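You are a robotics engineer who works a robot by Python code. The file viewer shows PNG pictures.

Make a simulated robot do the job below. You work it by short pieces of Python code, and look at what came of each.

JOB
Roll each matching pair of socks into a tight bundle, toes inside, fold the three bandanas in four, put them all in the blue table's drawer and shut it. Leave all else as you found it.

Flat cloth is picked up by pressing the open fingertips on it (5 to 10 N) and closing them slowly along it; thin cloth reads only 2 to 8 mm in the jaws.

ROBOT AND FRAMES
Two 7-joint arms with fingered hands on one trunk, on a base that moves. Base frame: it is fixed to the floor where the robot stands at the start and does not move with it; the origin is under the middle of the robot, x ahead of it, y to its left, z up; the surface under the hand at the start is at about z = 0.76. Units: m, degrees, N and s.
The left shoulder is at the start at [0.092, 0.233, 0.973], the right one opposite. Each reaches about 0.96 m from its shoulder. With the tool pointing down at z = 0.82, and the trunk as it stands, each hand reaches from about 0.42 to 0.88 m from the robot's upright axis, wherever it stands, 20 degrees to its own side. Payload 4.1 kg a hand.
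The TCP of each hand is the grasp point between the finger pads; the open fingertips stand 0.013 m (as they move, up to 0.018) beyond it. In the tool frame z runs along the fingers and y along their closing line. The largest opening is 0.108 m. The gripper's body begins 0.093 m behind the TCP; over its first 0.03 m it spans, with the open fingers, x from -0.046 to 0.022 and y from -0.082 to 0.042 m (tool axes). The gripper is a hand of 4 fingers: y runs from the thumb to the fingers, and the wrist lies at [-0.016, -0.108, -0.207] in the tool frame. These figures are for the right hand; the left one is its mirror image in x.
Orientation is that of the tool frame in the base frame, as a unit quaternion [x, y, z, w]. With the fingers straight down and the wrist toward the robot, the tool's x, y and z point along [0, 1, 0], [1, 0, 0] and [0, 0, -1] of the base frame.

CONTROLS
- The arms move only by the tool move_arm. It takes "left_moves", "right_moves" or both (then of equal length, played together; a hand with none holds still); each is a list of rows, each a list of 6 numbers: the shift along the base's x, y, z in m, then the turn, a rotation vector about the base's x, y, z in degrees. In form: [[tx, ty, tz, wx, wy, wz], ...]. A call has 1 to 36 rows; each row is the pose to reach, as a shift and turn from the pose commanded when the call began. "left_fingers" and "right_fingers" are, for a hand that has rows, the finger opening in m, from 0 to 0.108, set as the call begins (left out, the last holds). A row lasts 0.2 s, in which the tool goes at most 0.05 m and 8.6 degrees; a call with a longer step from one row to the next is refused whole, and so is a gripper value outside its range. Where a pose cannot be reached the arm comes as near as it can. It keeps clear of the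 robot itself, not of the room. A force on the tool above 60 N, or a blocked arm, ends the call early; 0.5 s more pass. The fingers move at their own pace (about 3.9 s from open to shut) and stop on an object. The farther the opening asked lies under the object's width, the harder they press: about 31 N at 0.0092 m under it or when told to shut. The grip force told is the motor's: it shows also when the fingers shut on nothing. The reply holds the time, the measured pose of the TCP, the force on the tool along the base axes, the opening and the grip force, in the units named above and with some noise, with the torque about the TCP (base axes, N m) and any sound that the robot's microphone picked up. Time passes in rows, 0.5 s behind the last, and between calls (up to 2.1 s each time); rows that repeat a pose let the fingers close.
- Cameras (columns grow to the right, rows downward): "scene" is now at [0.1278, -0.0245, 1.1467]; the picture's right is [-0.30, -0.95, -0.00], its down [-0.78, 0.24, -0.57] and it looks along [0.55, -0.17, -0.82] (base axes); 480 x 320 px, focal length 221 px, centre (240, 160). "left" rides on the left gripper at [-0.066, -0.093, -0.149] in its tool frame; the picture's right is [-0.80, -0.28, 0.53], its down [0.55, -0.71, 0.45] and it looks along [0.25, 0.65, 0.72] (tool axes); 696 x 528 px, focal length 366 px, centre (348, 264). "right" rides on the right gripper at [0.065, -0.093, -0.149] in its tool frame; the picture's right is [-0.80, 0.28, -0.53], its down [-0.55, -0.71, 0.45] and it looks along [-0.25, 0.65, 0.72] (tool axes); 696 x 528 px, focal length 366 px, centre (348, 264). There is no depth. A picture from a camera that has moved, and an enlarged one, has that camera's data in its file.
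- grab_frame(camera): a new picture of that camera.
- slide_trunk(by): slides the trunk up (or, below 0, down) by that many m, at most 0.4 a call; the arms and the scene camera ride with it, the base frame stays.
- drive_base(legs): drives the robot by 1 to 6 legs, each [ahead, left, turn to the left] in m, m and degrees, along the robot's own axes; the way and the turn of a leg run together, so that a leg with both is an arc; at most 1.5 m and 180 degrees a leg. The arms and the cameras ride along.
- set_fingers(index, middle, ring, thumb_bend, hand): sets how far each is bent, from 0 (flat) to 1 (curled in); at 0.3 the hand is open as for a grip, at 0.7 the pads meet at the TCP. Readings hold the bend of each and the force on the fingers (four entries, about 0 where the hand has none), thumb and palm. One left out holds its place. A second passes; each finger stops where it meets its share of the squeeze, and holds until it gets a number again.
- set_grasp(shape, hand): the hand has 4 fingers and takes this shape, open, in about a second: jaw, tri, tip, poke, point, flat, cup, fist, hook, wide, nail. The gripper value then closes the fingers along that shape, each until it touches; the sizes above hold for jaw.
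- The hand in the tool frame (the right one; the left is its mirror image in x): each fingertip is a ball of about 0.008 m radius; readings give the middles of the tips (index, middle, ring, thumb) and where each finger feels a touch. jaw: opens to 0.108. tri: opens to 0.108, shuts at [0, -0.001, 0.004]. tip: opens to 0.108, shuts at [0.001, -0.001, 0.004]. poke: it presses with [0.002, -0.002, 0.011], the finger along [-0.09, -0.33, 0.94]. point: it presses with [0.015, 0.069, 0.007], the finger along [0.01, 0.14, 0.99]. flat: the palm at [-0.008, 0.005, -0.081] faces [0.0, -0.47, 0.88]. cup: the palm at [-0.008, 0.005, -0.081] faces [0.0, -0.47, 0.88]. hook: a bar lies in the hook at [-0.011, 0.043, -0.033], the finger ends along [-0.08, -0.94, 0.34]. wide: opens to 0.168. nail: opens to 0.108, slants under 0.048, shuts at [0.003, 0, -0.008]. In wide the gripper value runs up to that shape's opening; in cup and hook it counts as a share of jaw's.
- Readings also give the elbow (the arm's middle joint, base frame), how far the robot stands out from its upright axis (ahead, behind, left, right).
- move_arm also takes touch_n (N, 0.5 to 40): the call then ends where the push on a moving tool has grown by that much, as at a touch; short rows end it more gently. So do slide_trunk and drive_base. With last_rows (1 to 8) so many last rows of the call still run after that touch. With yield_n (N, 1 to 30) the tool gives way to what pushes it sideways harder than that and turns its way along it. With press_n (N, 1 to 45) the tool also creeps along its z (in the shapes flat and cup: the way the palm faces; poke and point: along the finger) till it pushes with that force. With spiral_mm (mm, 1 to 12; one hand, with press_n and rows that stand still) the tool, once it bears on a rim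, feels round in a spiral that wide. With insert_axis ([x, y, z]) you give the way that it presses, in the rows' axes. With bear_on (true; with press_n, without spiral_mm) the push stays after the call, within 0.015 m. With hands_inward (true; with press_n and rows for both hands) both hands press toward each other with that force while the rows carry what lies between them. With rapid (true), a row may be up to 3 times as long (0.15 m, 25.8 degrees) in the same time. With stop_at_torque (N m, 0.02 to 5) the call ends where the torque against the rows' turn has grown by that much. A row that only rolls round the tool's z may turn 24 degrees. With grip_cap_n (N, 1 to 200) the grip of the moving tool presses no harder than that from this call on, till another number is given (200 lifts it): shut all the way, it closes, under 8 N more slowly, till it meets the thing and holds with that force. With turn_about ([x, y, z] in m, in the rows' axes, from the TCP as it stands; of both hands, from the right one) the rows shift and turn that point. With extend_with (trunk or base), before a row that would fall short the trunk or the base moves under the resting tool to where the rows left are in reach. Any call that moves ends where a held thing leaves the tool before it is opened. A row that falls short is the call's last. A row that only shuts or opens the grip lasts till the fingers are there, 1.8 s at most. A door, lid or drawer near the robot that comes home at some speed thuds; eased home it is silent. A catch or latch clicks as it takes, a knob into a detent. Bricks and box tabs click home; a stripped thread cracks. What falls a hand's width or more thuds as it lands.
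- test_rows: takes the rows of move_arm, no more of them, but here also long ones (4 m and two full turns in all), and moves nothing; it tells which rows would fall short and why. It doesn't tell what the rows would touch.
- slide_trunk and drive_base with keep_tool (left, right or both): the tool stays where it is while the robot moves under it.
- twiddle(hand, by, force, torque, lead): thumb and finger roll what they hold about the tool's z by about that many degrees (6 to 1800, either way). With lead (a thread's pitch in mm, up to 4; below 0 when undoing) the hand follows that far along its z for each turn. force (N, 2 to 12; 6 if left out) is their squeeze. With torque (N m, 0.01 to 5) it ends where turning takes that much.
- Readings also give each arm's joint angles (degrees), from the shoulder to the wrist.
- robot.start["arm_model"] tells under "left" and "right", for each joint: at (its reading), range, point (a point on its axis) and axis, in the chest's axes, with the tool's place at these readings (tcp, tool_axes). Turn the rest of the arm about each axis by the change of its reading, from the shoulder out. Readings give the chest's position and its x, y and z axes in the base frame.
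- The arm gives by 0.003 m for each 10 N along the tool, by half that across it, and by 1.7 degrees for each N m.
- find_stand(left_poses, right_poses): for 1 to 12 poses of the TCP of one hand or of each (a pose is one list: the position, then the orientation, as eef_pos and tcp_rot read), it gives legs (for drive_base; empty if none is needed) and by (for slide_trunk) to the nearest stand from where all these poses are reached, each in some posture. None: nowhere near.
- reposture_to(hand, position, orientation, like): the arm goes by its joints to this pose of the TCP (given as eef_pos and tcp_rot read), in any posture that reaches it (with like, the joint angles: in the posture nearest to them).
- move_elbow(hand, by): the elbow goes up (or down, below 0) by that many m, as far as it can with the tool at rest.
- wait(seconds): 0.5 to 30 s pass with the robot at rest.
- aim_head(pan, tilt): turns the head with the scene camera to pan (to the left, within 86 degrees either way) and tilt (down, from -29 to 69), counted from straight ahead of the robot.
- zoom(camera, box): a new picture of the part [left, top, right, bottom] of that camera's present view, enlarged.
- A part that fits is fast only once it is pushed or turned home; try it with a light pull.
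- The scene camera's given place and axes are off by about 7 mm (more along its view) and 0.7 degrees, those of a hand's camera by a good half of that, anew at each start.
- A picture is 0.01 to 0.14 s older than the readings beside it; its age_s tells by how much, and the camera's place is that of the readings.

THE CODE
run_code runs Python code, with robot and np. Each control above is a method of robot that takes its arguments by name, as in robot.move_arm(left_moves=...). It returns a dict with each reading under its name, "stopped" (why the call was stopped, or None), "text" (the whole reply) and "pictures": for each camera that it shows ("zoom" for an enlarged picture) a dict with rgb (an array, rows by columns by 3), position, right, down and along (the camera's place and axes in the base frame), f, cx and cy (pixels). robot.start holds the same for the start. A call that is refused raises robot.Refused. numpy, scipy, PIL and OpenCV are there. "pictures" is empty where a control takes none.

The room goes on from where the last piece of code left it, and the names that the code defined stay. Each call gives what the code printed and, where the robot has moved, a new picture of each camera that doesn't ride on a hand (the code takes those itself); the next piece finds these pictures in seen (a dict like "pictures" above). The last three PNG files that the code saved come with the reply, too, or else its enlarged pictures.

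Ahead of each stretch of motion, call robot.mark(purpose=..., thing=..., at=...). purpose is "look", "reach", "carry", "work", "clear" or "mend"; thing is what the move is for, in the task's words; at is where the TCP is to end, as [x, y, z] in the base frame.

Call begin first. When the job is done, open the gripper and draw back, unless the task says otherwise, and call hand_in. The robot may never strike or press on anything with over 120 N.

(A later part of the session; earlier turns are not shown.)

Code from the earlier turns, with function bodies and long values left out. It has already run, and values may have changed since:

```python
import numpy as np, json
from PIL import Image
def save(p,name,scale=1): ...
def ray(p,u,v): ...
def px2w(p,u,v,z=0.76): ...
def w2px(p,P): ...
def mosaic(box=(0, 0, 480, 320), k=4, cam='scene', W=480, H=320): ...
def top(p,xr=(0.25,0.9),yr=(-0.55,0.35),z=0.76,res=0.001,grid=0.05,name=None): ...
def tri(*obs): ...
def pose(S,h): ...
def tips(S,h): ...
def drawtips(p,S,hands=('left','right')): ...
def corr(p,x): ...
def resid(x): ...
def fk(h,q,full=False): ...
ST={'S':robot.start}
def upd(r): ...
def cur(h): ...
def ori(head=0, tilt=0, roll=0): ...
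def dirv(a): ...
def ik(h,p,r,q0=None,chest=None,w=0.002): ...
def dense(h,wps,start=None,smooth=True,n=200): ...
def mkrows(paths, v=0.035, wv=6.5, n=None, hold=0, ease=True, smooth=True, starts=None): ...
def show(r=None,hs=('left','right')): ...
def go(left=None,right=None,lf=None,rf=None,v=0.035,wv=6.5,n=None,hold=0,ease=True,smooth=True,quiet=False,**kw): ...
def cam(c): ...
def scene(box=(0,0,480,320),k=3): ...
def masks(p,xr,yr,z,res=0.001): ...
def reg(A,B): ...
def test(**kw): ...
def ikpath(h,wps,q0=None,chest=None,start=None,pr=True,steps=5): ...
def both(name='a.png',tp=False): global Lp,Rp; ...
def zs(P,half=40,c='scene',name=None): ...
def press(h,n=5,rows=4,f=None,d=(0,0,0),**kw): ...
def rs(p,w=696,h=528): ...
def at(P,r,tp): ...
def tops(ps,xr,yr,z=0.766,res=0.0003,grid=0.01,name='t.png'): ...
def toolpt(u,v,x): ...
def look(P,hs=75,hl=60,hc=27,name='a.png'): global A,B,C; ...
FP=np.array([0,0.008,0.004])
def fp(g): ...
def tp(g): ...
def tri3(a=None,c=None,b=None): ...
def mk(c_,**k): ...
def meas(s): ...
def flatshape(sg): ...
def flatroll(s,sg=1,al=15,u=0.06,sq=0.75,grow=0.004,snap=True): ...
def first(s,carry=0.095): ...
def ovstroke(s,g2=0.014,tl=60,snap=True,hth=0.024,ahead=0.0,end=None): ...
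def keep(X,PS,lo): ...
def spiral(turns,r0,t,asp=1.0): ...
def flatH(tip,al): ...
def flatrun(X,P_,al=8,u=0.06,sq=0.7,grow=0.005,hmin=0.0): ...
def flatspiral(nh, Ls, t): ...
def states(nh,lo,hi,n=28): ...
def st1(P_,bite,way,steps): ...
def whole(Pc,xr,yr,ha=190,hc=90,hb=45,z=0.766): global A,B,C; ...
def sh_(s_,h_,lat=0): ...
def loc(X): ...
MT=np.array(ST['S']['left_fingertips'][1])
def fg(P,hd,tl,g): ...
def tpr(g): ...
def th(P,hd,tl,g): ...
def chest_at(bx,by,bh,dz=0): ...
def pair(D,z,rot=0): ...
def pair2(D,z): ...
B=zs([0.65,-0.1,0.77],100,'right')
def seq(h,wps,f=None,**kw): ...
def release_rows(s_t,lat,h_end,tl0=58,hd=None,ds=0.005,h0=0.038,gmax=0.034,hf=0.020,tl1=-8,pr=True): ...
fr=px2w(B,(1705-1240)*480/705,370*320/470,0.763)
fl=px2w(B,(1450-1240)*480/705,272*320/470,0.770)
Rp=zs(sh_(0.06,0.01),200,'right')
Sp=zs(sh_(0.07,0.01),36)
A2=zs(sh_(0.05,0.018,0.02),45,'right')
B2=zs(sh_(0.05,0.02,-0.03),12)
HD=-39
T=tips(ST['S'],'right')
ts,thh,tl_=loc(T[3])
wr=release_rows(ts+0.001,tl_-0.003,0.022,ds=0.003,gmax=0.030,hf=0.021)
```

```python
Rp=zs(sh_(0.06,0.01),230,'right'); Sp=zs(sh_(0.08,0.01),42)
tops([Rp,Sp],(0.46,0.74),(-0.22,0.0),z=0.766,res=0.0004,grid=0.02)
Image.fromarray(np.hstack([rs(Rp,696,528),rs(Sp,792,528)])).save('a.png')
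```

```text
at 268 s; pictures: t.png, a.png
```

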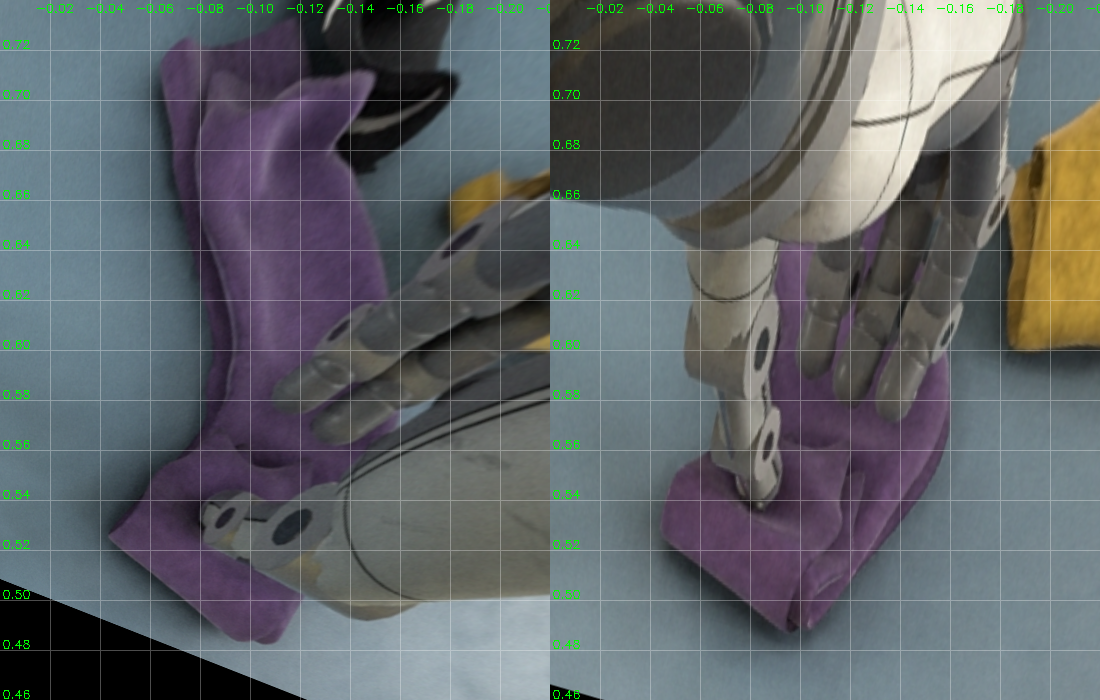

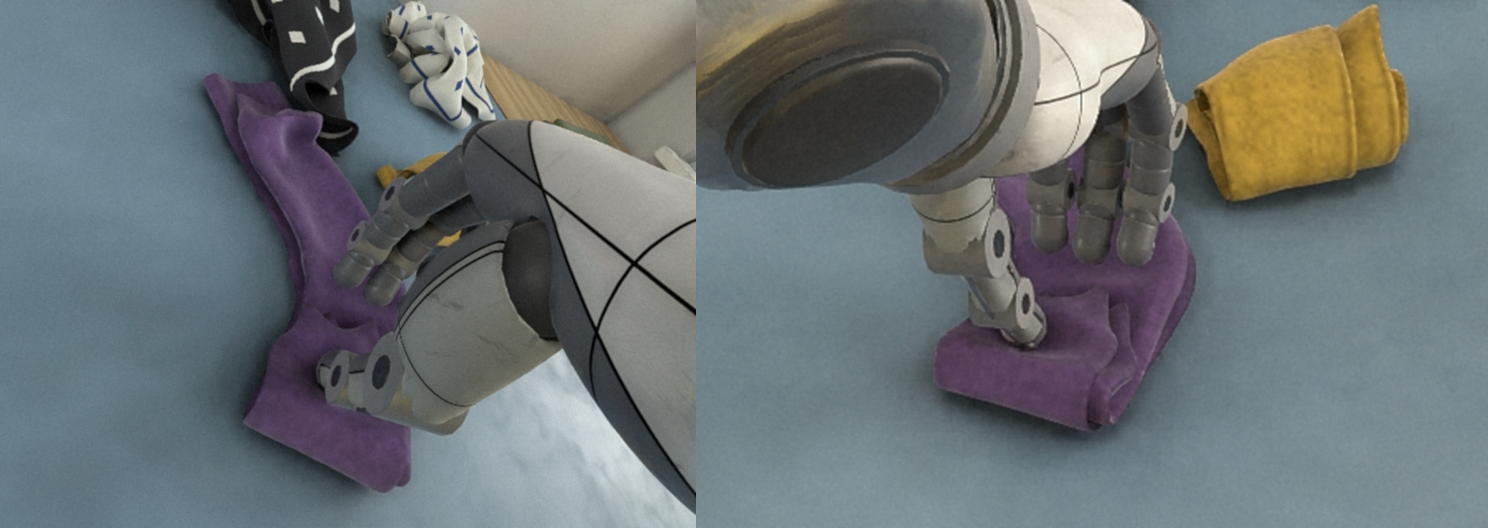

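```python
O=np.array([0.5065,-0.071,0.760]); HD=-37; d=dirv(HD)
wr=[th(sh_(0.024,0.035,0.003),HD,-11,0.03),th(sh_(0.0,0.039,0.002),HD,-18,0.03),th(sh_(-0.014,0.028,0.002),HD,-22,0.03),th(sh_(-0.013,0.0115,0.002),HD,-24,0.03)]
robot.mark(purpose='mend',thing='purple socks',at=[float(x) for x in wr[-1][0]])
r=go(right=wr,rf=0.03,v=0.014,ease=False)
wr=[th(sh_(-0.004,0.012,0.002),HD,-22,0.019),th(sh_(0.005,0.0125,0.002),HD,-21,0.009),th(sh_(0.014,0.0125,0.002),HD,-20,0.001)]
r=go(right=wr,rf=0.0,n=6,ease=False,hold=1,grip_cap_n=12)
print([loc(x) for x in tips(ST['S'],'right')])
look(sh_(0.025,0.015),hs=100,hl=42,hc=22)
```

```text
r p [ 0.5147 -0.0715  0.7833] ori [-36.7 -24.2  -0.1] F [-1.1, 2.1, 1.2] gap 0.0298 grip 0.1 ff [0.1, 0.0, 0.0, 0.0, 1.6, 0.0] q [123, 24, -111, 117, -106, 97, -29]
  | right joints allow a turn about the tool's z of: [240.0, -170.0]
r p [ 0.525  -0.0803  0.7793] ori [-36.8 -19.8  -0.3] F [-1.7, 2.1, 2.8] gap 0.0 grip 12.4 ff [0.0, 0.1, 0.0, 0.0, 0.3, 0.1] q [122, 28, -111, 117, -106, 93, -33]
  | right joints allow a turn about the tool's z of: [240.0, -160.0]
[array([0.0243, 0.0163, 0.0131]), array([ 0.0261,  0.0161, -0.0063]), array([ 0.0215,  0.0199, -0.0246]), array([0.0102, 0.0107, 0.0037])]
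at 272 s; pictures: scene, a.png
```

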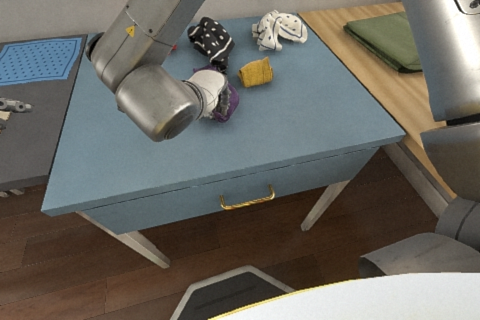

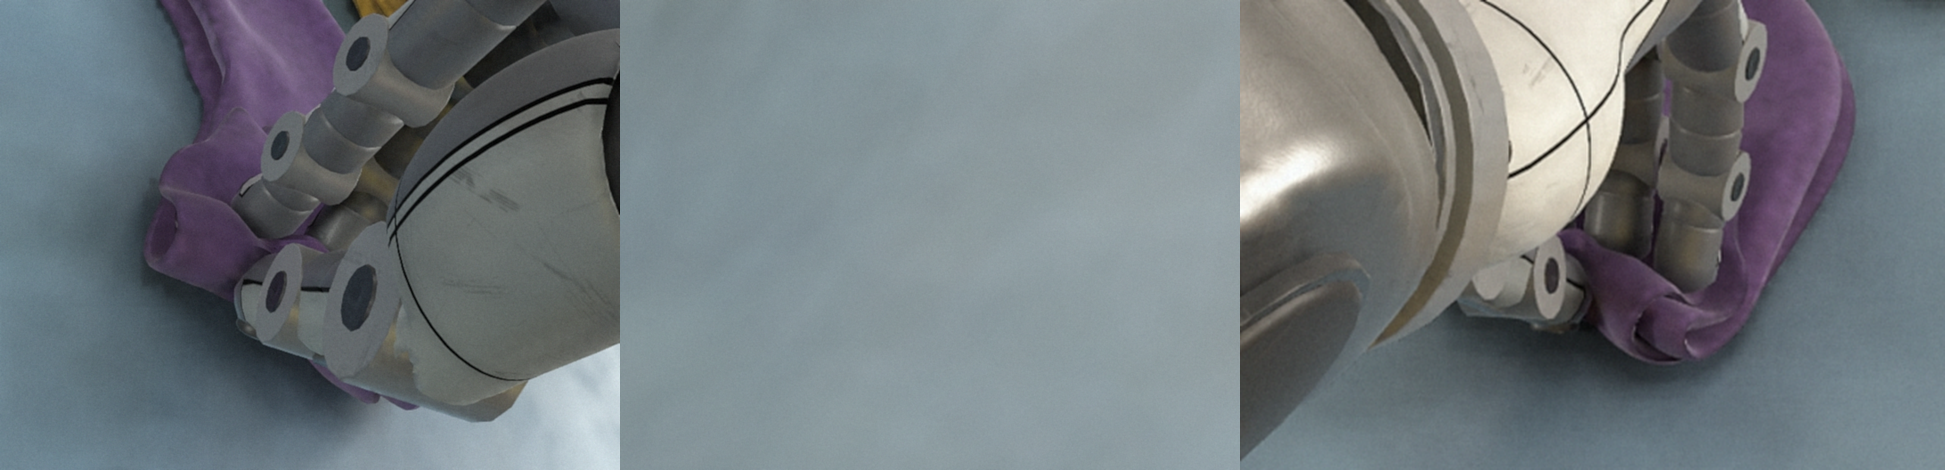

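```python
O=O+np.array([-0.060,0.035,0]); HD=-43; d=dirv(HD)
p,r=cur('right'); F0=p+r.apply(FP)
wr=[at(F0+[-0.015,0.009,0.005],ori(-38,-18),FP),at(sh_(0.025,0.022,0.003),ori(-43,-14),FP),
    at(sh_(0.028,0.030,0.003),ori(-42,4),FP),at(sh_(0.040,0.038,0.004),ori(-39,26),FP),at(sh_(0.058,0.036,0.006),ori(-35,46),FP),at(sh_(0.073,0.025,0.008),ori(-32,59),FP)]
pl,rl=cur('left')
wl=[(pl,rl),(pl,rl),(pl,rl),(pl+[-0.005,-0.02,0],ori(-33,10)),(np.array([0.41,0.21,0.85]),ori(-38,11)),at(sh_(-0.05,0.085,0.05),ori(-42,12),MT)]
t=test(left=wl,right=wr); print(wl[-1][0])
if 'every row' in t['text']:
    robot.mark(purpose='work',thing='purple socks',at=[float(x) for x in wr[-1][0]])
    r=go(left=wl,right=wr,v=0.03,wv=6)
    print([loc(x) for x in tips(ST['S'],'right')])
    look(sh_(0.05,0.018),hs=100,hl=70,hc=22)
    Rp=zs(sh_(0.06,0.01),250,'right'); Sp=zs(sh_(0.08,0.01),42); Lp=cam('left')
    tops([Rp,Lp,Sp],(0.42,0.70),(-0.18,0.04),z=0.766,res=0.0004,grid=0.02)
```

```text
every row is in reach
left fingertips at the last pose, as now bent (base frame): [[0.421, 0.024, 0.852], [0.44, 0.038, 0.841], [0.454, 0.057, 0.852], [0.383, 0.055, 0.868]]
right fingertips at the last pose, as now bent (base frame): [[0.508, -0.071, 0.788], [0.499, -0.087, 0.786], [0.49, -0.104, 0.793], [0.497, -0.074, 0.802]]
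[0.3496 0.1045 0.8483]
l p [0.3494 0.1037 0.849 ] ori [-41.8  12.   -0.2] F [0.1, 2.4, 0.3] gap 0.0 grip 0.1 ff [0.0, 0.0, 0.1, 0.0, 0.0, 0.0] q [86, 64, -54, 139, -88, 81, -126]
r p [ 0.5056 -0.08    0.7926] ori [-32.3  59.   -0.1] F [-1.9, 2.7, -1.1] gap 0.0 grip 12.4 ff [0.0, 0.0, 0.0, 0.0, 0.0, 0.0] q [91, 55, -90, 90, -57, 80, -101]
  | left joints allow a turn about the tool's z of: [30.0, -340.0] | right joints allow a turn about the tool's z of: [80.0, -70.0]
[array([0.069 , 0.0297, 0.0167]), array([ 0.0719,  0.026 , -0.0017]), array([ 0.0785,  0.0331, -0.0183]), array([0.063 , 0.0409, 0.0063])]
at 278 s; pictures: scene, a.png, t.png
```

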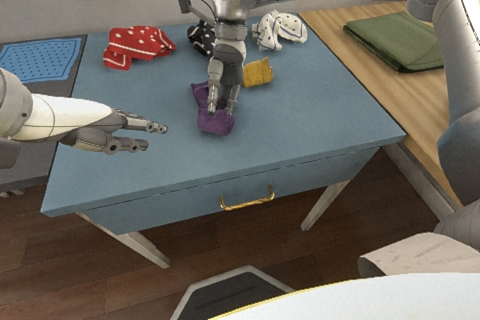

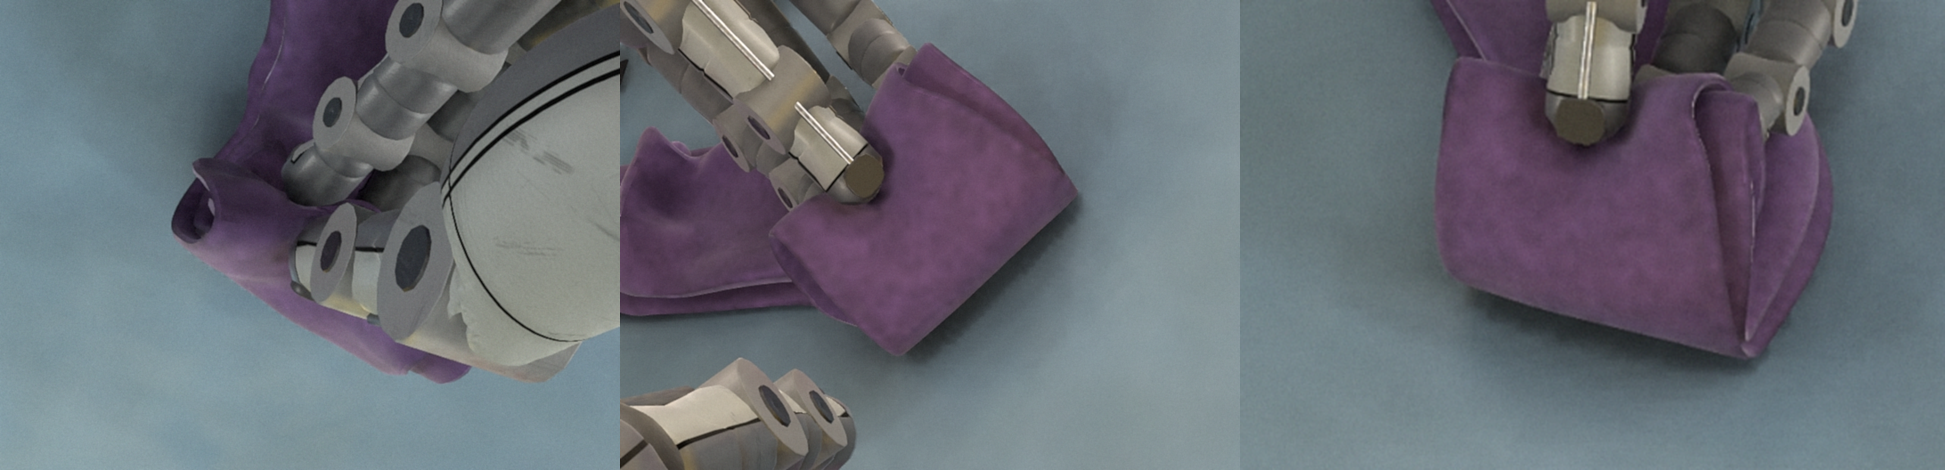

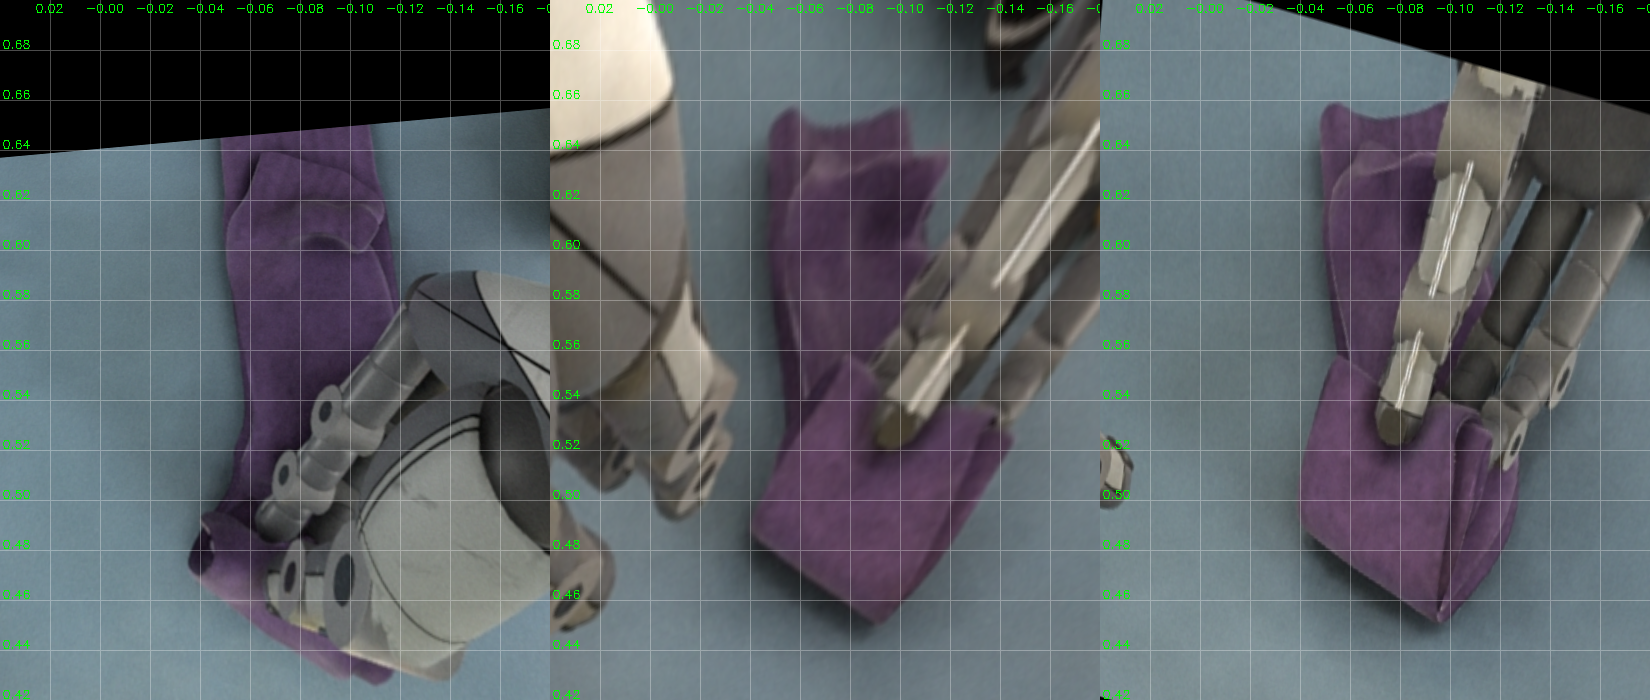

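```python
O=np.array([0.468,-0.068,0.760]); HD=-30; d=dirv(HD)
print([loc(x) for x in tips(ST['S'],'right')])
wl=[at(sh_(-0.012,0.065,0.03),ori(-37,12),MT),at(sh_(0.010,0.046,0.003),ori(-33,10),MT),at(sh_(0.014,0.032,0.001),ori(-32,8),MT),at(sh_(0.014,0.019,0.001),ori(-32,7),MT)]
t=test(left=wl)
if 'every row' in t['text']:
    robot.mark(purpose='work',thing='purple socks',at=[float(x) for x in wl[-1][0]])
    r=go(left=wl,v=0.018)
    print([loc(x) for x in tips(ST['S'],'left')])
    look(sh_(0.02,0.018),hs=100,hl=80,hc=22)
```

```text
[array([0.0364, 0.0297, 0.0177]), array([ 0.035 ,  0.026 , -0.0009]), array([ 0.0378,  0.0331, -0.0186]), array([0.0282, 0.0409, 0.0089])]
every row is in reach
left fingertips at the last pose, as now bent (base frame): [[0.459, -0.088, 0.785], [0.477, -0.071, 0.774], [0.486, -0.049, 0.784], [0.416, -0.063, 0.796]]
l p [ 0.3754 -0.0228  0.7735] ori [-32.    6.4   0.1] F [-2.9, 3.5, 4.5] gap 0.0 grip 0.0 ff [0.0, 0.0, 0.0, 0.0, 0.0, 0.0] q [90, 37, -68, 132, -112, 86, -98]
  | left joints allow a turn about the tool's z of: [50.0, -160.0]
[array([ 0.0025,  0.028 , -0.0229]), array([0.0122, 0.0207, 0.0007]), array([0.0065, 0.027 , 0.0236]), array([-0.047 ,  0.0389, -0.0232])]
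at 284 s; pictures: scene, a.png
```

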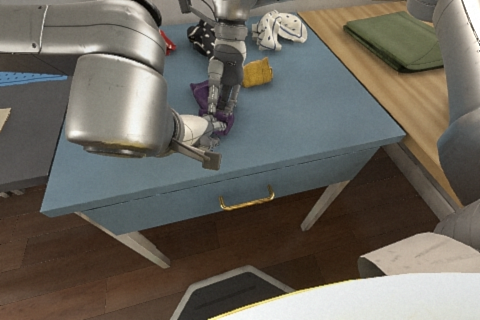

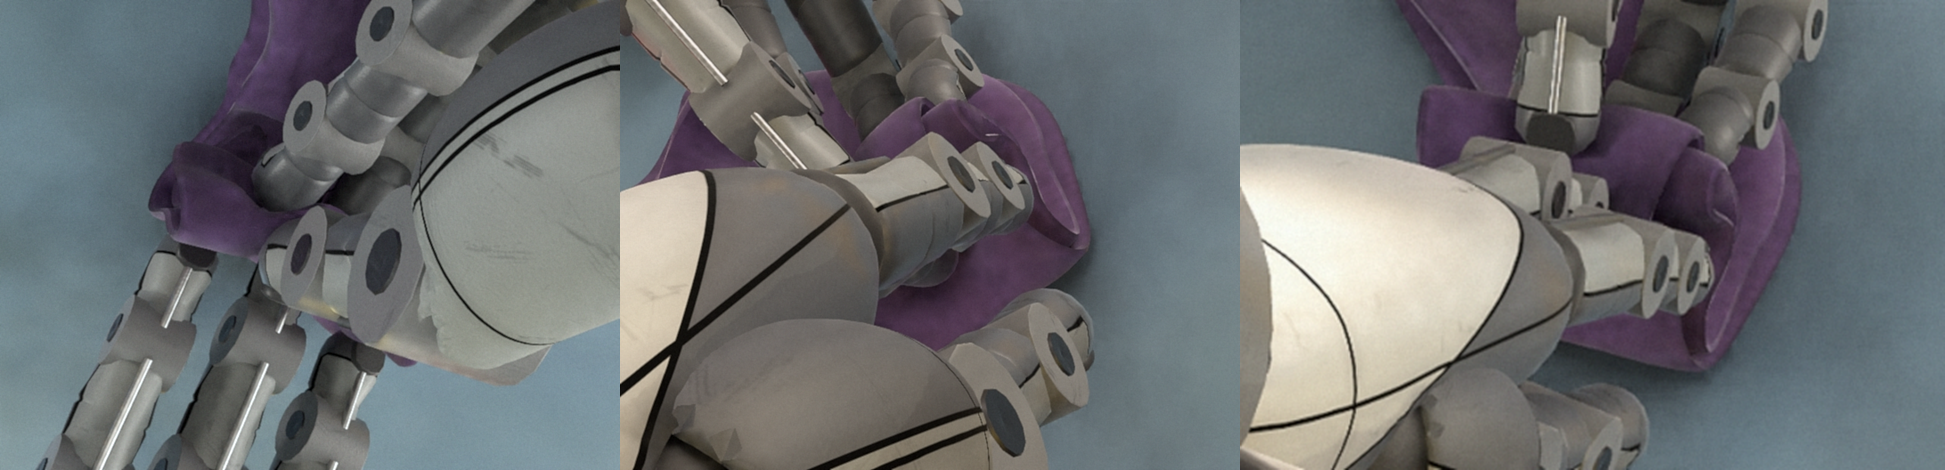

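```python
p,r=cur('right'); sf,hf_,lf_=loc(p+r.apply(FP))
wr=[fg(sh_(sf+0.003,0.025,lf_),-32,59,0.012),fg(sh_(sf+0.012,0.025,lf_),-32,58,0.026),fg(sh_(sf+0.034,0.030,lf_),-31,55,0.03),fg(sh_(sf+0.048,0.052,lf_),-29,48,0.03)]
robot.mark(purpose='clear',thing='purple socks',at=[float(x) for x in wr[-1][0]])
r=go(right=wr,rf=0.03,v=0.009,wv=3,ease=False)
look(sh_(0.02,0.018),hs=100,hl=80,hc=22)
```

```text
r p [ 0.5367 -0.0985  0.8326] ori [-29.   47.8  -0.1] F [-0.5, 3.5, -3.5] gap 0.0319 grip 0.0 ff [0.1, 0.0, 0.0, 0.0, 0.1, 0.0] q [97, 56, -90, 88, -63, 84, -103]
  | right joints allow a turn about the tool's z of: [80.0, -70.0]
at 286 s; pictures: scene, a.png
```

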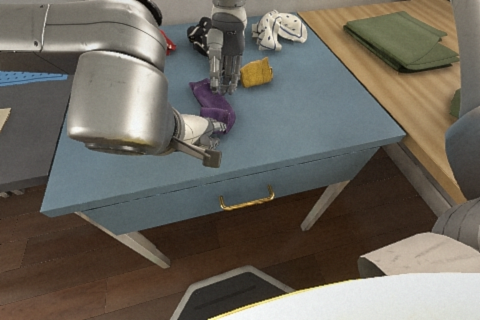

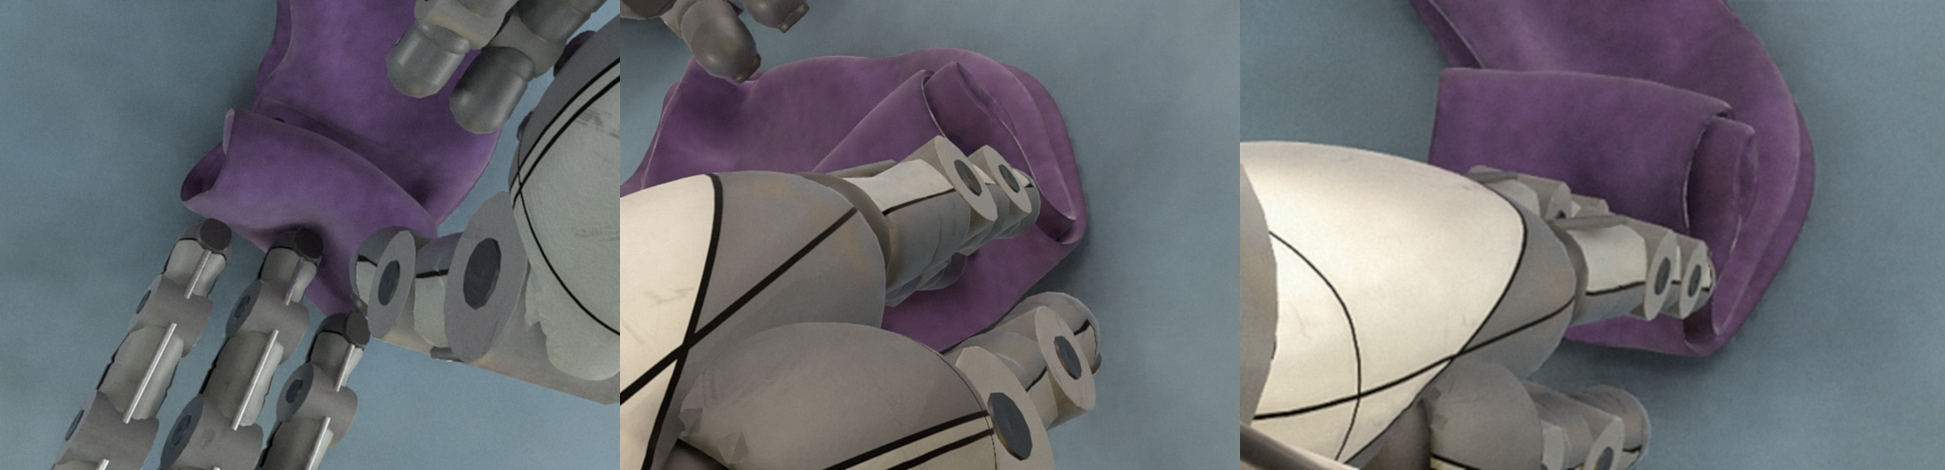

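```python
for nm,kw in dict(ridgeL=dict(a=(230,110),b=(1440,68)),ridgeR=dict(c=(928,72),b=(1722,110)),inR=dict(c=(955,63),b=(1750,125)),foldR=dict(c=(1068,245),b=(1700,355))).items():
    X,e=tri3(**kw); print(nm,loc(X),e)
Rp=zs(sh_(0.06,0.01),200,'right'); Sp=zs(sh_(0.08,0.01),42); Lp=cam('left')
tops([Rp,Lp,Sp],(0.42,0.70),(-0.18,0.04),z=0.766,res=0.0004,grid=0.02)
```

```text
ridgeL [0.0451 0.0331 0.0414] [0.0011, 0.0011]
ridgeR [ 0.0514  0.0295 -0.0206] [0.0, 0.0]
inR [ 0.0513  0.0266 -0.0266] [0.0, 0.0]
foldR [ 0.0111 -0.0034 -0.0238] [0.0014, 0.0014]
at 286 s; pictures: t.png
```

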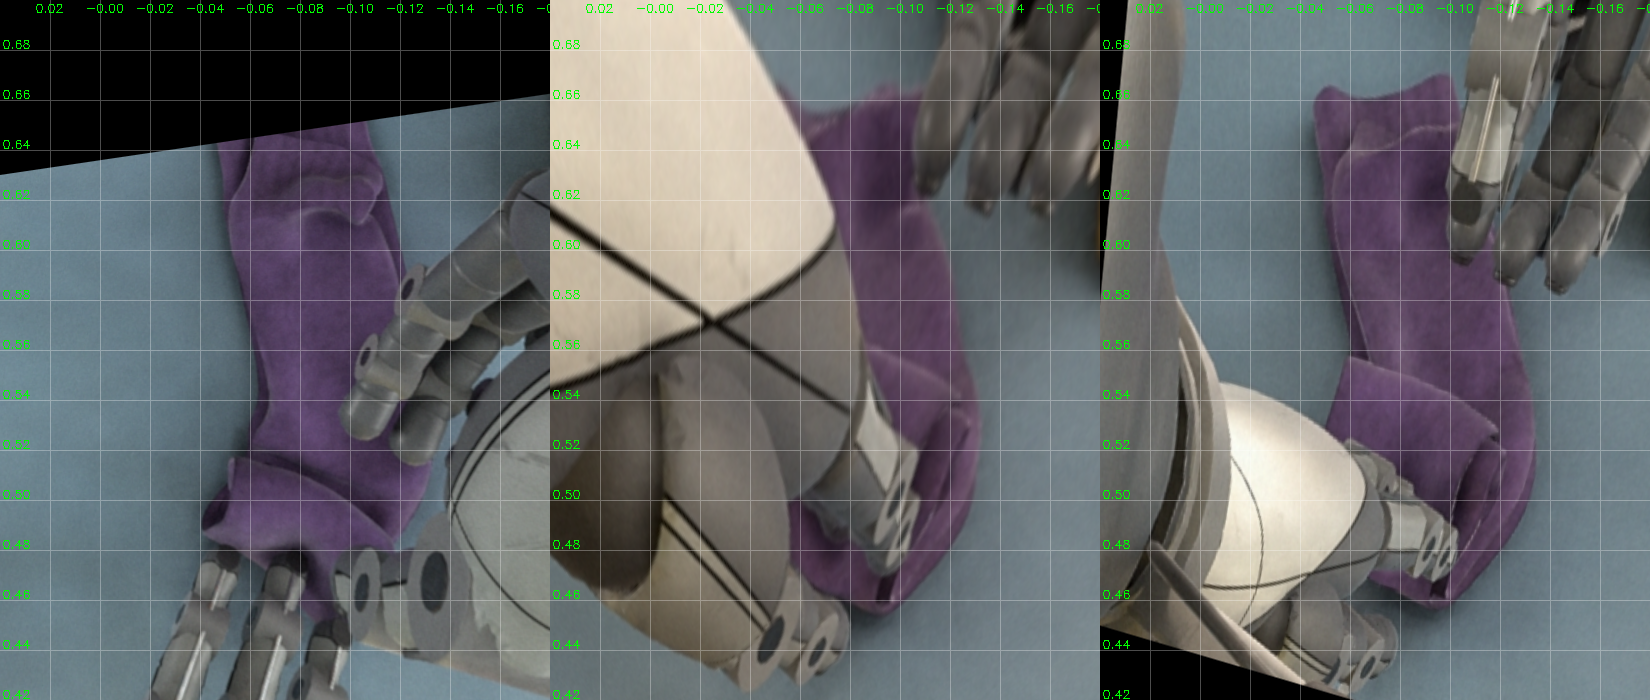

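```python
LP2=(np.array([0.395,0.225,0.855]),ori(-42,12))
HD=-28; d=dirv(HD)
wr=[fg(sh_(0.066,0.056,0.008),-28,46,0.03),fg(sh_(0.045,0.050,0.008),-28,45,0.03),fg(sh_(0.041,0.028,0.008),-28,45,0.03)]
robot.mark(purpose='work',thing='purple socks',at=[float(x) for x in wr[-1][0]])
r=go(right=wr,v=0.012,ease=False)
look(sh_(0.025,0.018),hs=100,hl=80,hc=22,name='a0.png')
wl=[at(sh_(0.000,0.036,0.003),ori(-33,8),MT),at(sh_(-0.03,0.06,0.06),ori(-38,10),MT),(np.array([0.375,0.16,0.845]),ori(-41,12)),LP2,LP2]
wr=[fg(sh_(0.041,0.028,0.008),-28,45,0.03),fg(sh_(0.040,0.028,0.008),-28,38,0.03),fg(sh_(0.038,0.028,0.008),-28,20,0.03),fg(sh_(0.036,0.028,0.008),-28,0,0.03),fg(sh_(0.033,0.029,0.008),-28,-22,0.03)]
t=test(left=wl,right=wr)
if 'every row' in t['text']:
    robot.mark(purpose='reach',thing='purple socks',at=[float(x) for x in wr[-1][0]])
    r=go(left=wl,right=wr,v=0.04,wv=7.5,ease=False)
    print([loc(x) for x in tips(ST['S'],'right')])
    look(sh_(0.025,0.018),hs=100,hl=50,hc=22)
```

```text
r p [ 0.4963 -0.0743  0.8066] ori [-28.2  45.3  -0.1] F [-1.2, 3.2, -0.3] gap 0.0318 grip 0.1 ff [0.0, 0.0, 0.1, 0.0, 0.1, 0.0] q [98, 55, -91, 98, -66, 78, -94]
  | right joints allow a turn about the tool's z of: [110.0, -70.0]
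every row is in reach
left fingertips at the last pose, as now bent (base frame): [[0.466, 0.146, 0.858], [0.488, 0.157, 0.851], [0.499, 0.18, 0.858], [0.429, 0.177, 0.874]]
right fingertips at the last pose, as now bent (base frame): [[0.504, -0.069, 0.79], [0.496, -0.085, 0.79], [0.486, -0.1, 0.793], [0.461, -0.056, 0.773]]
l p [0.3951 0.2263 0.8546] ori [-42.1  12.    0.1] F [-0.7, 1.5, 0.9] gap 0.0 grip 0.0 ff [0.0, 0.1, 0.0, 0.0, 0.0, 0.1] q [73, 90, -52, 132, -79, 71, -160]
r p [ 0.4807 -0.0649  0.7848] ori [-28.  -22.1  -0.2] F [-0.3, 2.5, 0.4] gap 0.0308 grip 0.0 ff [0.1, 0.1, 0.0, 0.1, 0.0, 0.0] q [122, 25, -106, 126, -110, 98, -29]
  | left joints allow a turn about the tool's z of: [10.0, -350.0] | right joints allow a turn about the tool's z of: [240.0, -180.0]
[array([0.0329, 0.0294, 0.0168]), array([ 0.0315,  0.029 , -0.0014]), array([ 0.0309,  0.0334, -0.0196]), array([-0.0114,  0.0132,  0.0076])]
at 290 s; pictures: scene, a0.png, a.png
```

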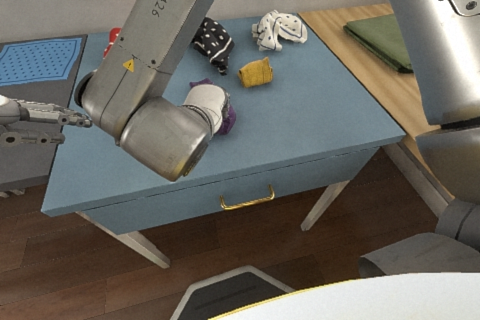

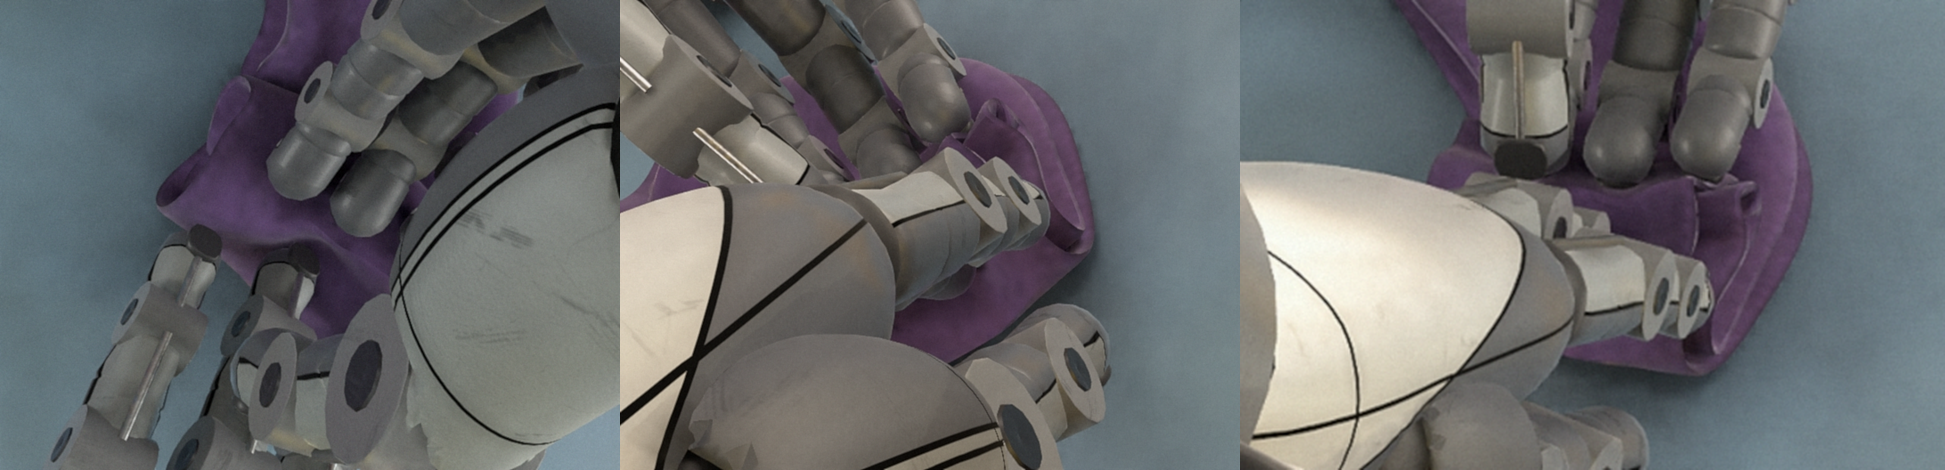

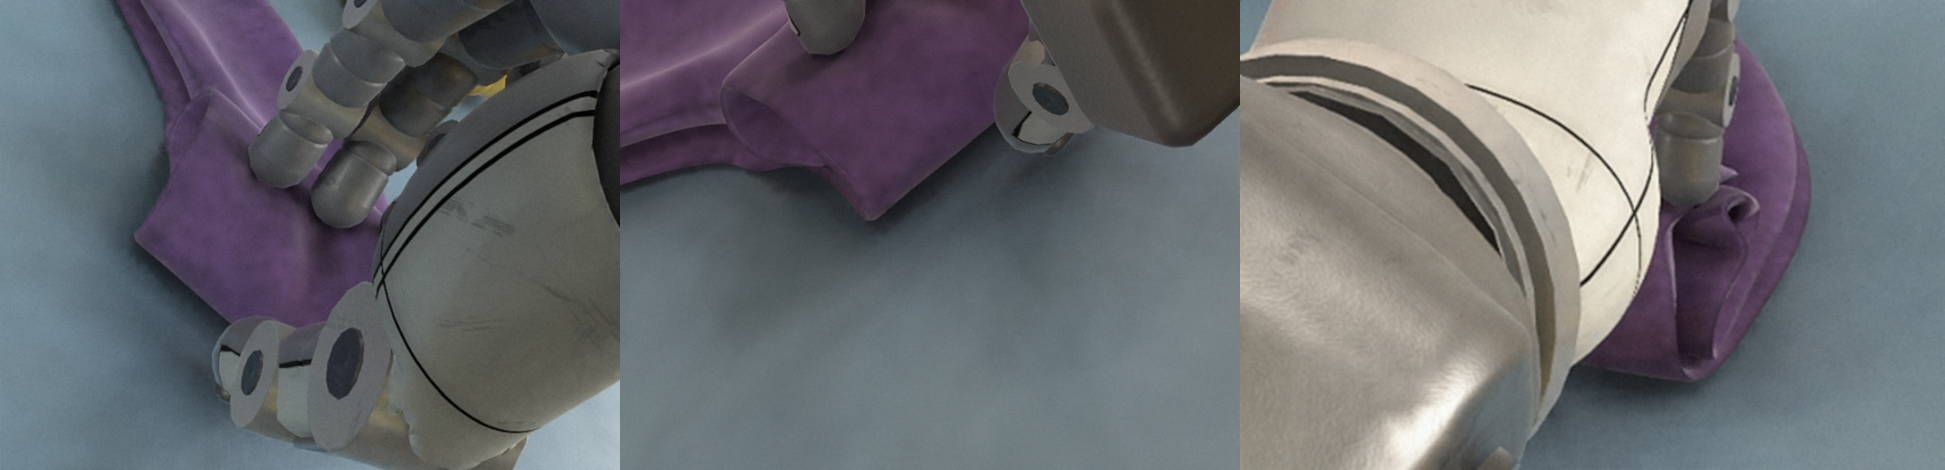

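```python
wr=[th(sh_(-0.002,0.012,0.007),HD,-22,0.020),th(sh_(0.007,0.0125,0.007),HD,-22,0.011),th(sh_(0.015,0.0125,0.007),HD,-22,0.003)]
robot.mark(purpose='reach',thing='purple socks',at=[float(x) for x in wr[-1][0]])
r=go(right=wr,rf=0.0,n=6,ease=False,hold=1,grip_cap_n=12)
print([loc(x) for x in tips(ST['S'],'right')])
look(sh_(0.025,0.018),hs=100,hl=50,hc=22,name='a0.png')
p,r=cur('right'); F0=p+r.apply(FP); print(F0)
wr=[at([0.505,-0.078,0.796],ori(-26,0),FP),at([0.522,-0.084,0.807],ori(-20,24),FP),at([0.545,-0.091,0.804],ori(-13,45),FP),at([0.564,-0.096,0.793],ori(-8,58),FP)]
pl,rl=cur('left')
wl=[(pl,rl),(pl+[0,-0.02,0],rl),(np.array([0.385,0.15,0.85]),ori(-38,12)),at([0.475,0.02,0.84],ori(-34,11),MT)]
t=test(left=wl,right=wr)
if 'every row' in t['text']:
    robot.mark(purpose='work',thing='purple socks',at=[float(x) for x in wr[-1][0]])
    r=go(left=wl,right=wr,v=0.03,wv=6)
    look([0.55,-0.093,0.78],hs=100,hl=70,hc=22)
    Rp=zs([0.57,-0.093,0.78],250,'right'); Sp=zs([0.57,-0.093,0.78],42); Lp=cam('left')
    tops([Rp,Lp,Sp],(0.46,0.72),(-0.2,0.02),z=0.766,res=0.0004,grid=0.02)
```

```text
r p [ 0.4912 -0.0697  0.7818] ori [-28.  -22.3  -0.3] F [-4.6, 2.4, 9.7] gap 0.0 grip 12.2 ff [0.1, 0.1, 0.0, 0.1, 0.1, 0.0] q [121, 26, -108, 125, -111, 97, -30]
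  | right joints allow a turn about the tool's z of: [240.0, -170.0]
[array([0.0289, 0.0193, 0.0184]), array([ 0.0302,  0.0217, -0.0008]), array([ 0.0239,  0.0221, -0.0186]), array([0.0145, 0.0146, 0.0105])]
[ 0.4991 -0.0739  0.7811]
every row is in reach
left fingertips at the last pose, as now bent (base frame): [[0.454, 0.006, 0.847], [0.474, 0.02, 0.84], [0.482, 0.044, 0.846], [0.412, 0.032, 0.862]]
right fingertips at the last pose, as now bent (base frame): [[0.564, -0.086, 0.792], [0.564, -0.106, 0.79], [0.56, -0.125, 0.796], [0.557, -0.095, 0.803]]
l p [0.3718 0.0748 0.8412] ori [-34.   11.3   0. ] F [-0.5, 2.3, 0.4] gap 0.0 grip 0.1 ff [0.0, 0.1, 0.1, 0.0, 0.1, 0.1] q [90, 58, -59, 135, -93, 83, -115]
r p [ 0.5641 -0.0975  0.7987] ori [-8.  58.1  0.3] F [0.4, 4.0, -1.1] gap 0.0 grip 12.1 ff [0.1, 0.1, 0.0, 0.0, 0.1, 0.1] q [95, 45, -96, 70, -56, 91, -133]
  | left joints allow a turn about the tool's z of: [40.0, -330.0] | right joints allow a turn about the tool's z of: [70.0, -50.0]
at 297 s; pictures: scene, a0.png, a.png, t.png
```

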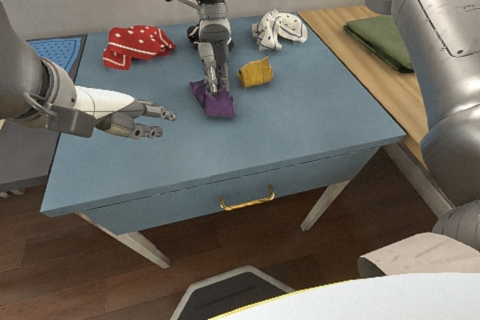

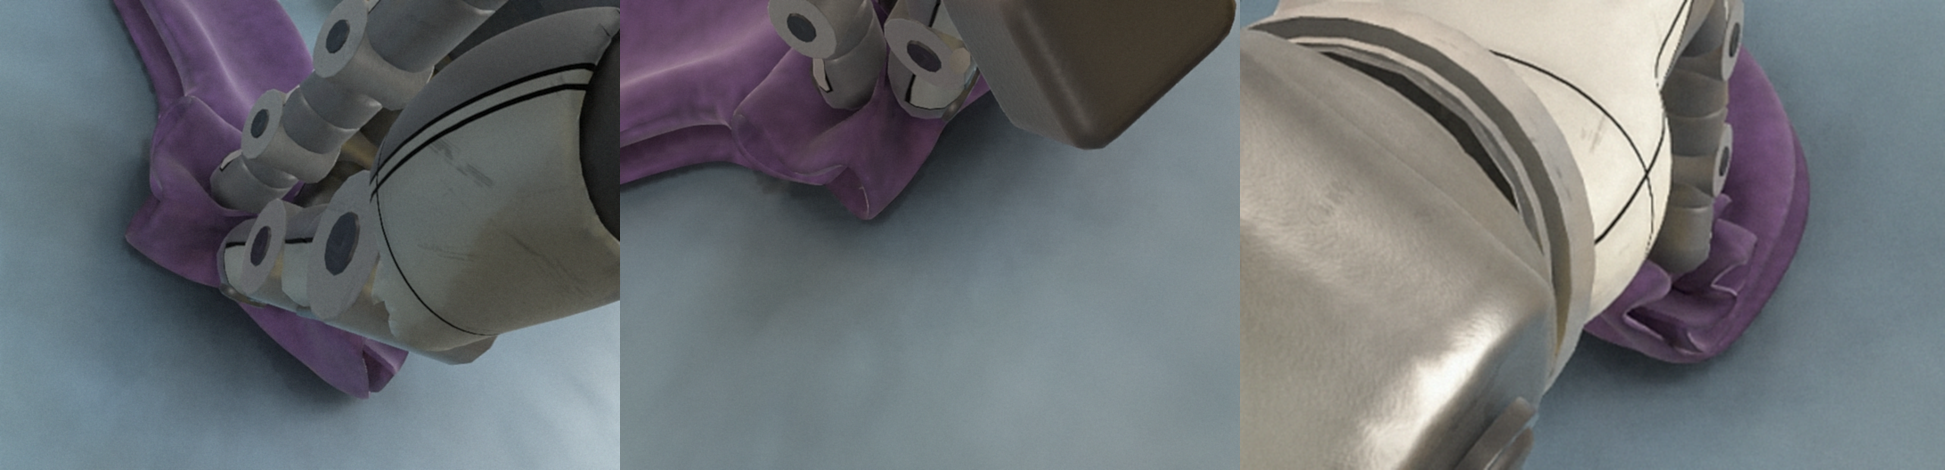

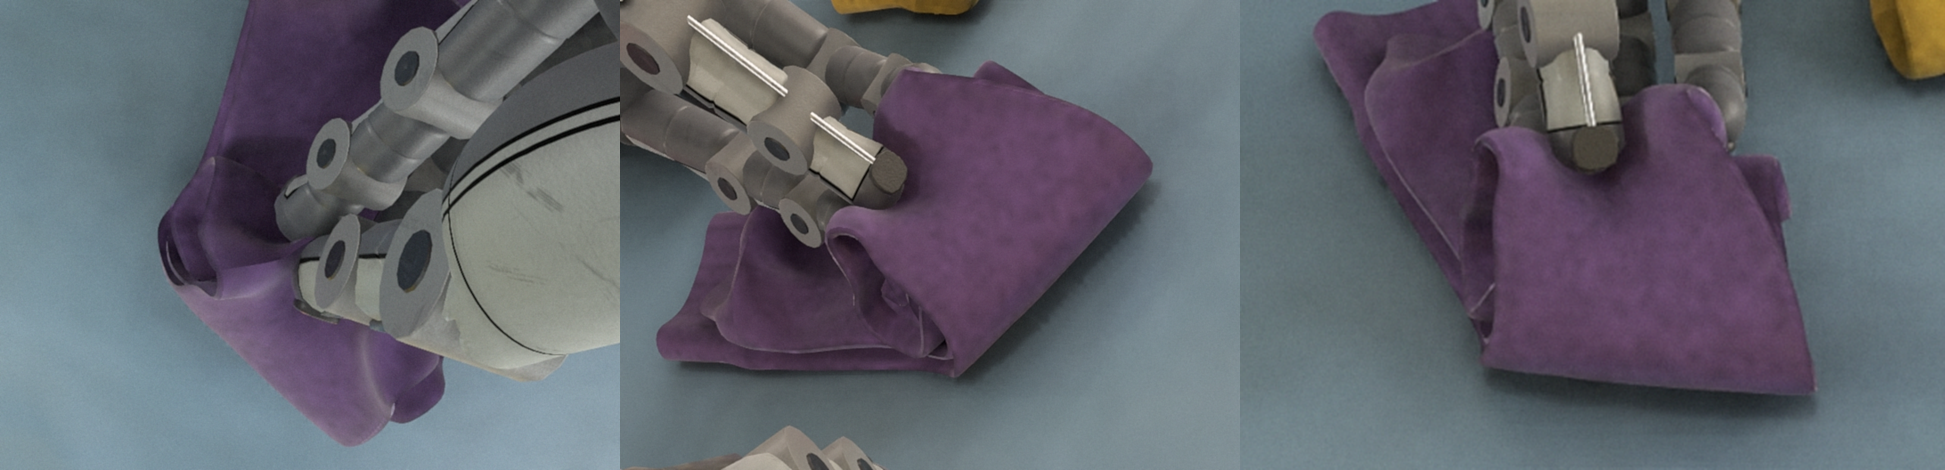

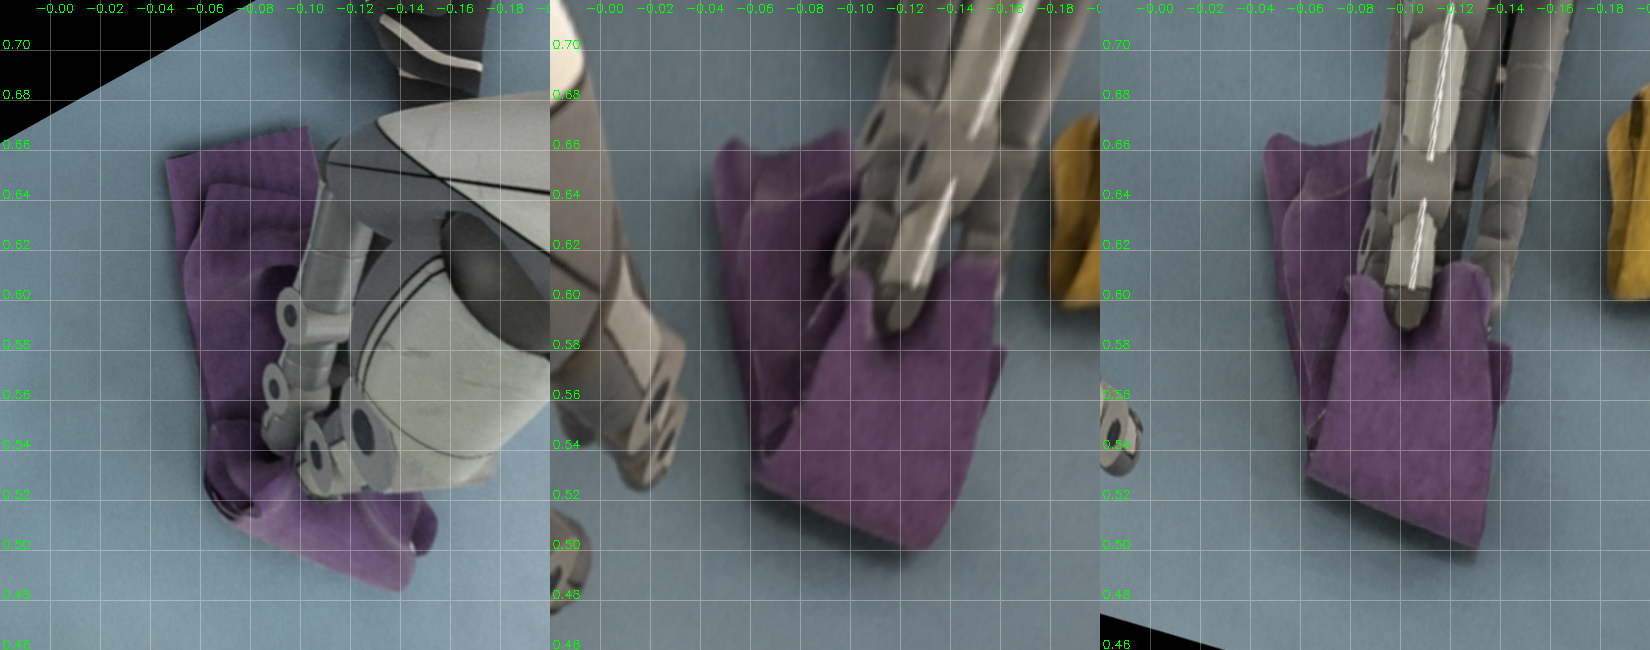

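```python
O=np.array([0.514,-0.096,0.760]); HD=-20; d=dirv(HD)
print([loc(x) for x in tips(ST['S'],'right')])
wl=[at(sh_(-0.005,0.065,0.03),ori(-27,9),MT),at(sh_(0.015,0.050,0.002),ori(-22,6),MT),at(sh_(0.020,0.036,0.0),ori(-21,4),MT),at(sh_(0.020,0.024,0.0),ori(-21,3),MT)]
t=test(left=wl)
if 'every row' in t['text']:
    robot.mark(purpose='work',thing='purple socks',at=[float(x) for x in wl[-1][0]])
    r=go(left=wl,v=0.02)
    print([loc(x) for x in tips(ST['S'],'left')])
    look(sh_(0.03,0.018),hs=100,hl=80,hc=22)
```

```text
[array([0.044 , 0.0318, 0.0256]), array([0.0499, 0.0308, 0.0058]), array([ 0.0536,  0.0371, -0.0115]), array([0.041 , 0.0418, 0.015 ])]
every row is in reach
left fingertips at the last pose, as now bent (base frame): [[0.515, -0.12, 0.79], [0.532, -0.102, 0.784], [0.533, -0.076, 0.79], [0.467, -0.103, 0.797]]
l p [ 0.4214 -0.0703  0.7683] ori [-21.2   2.5  -0.1] F [0.7, -0.6, 3.1] gap 0.0 grip 0.0 ff [0.0, 0.0, 0.0, 0.0, 0.0, 0.1] q [94, 31, -72, 123, -117, 88, -89]
  | left joints allow a turn about the tool's z of: [60.0, -360.0]
[array([ 0.0085,  0.0299, -0.0217]), array([0.0208, 0.0238, 0.0016]), array([0.0119, 0.0288, 0.0249]), array([-0.0416,  0.0374, -0.0226])]
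at 301 s; pictures: scene, a.png
```

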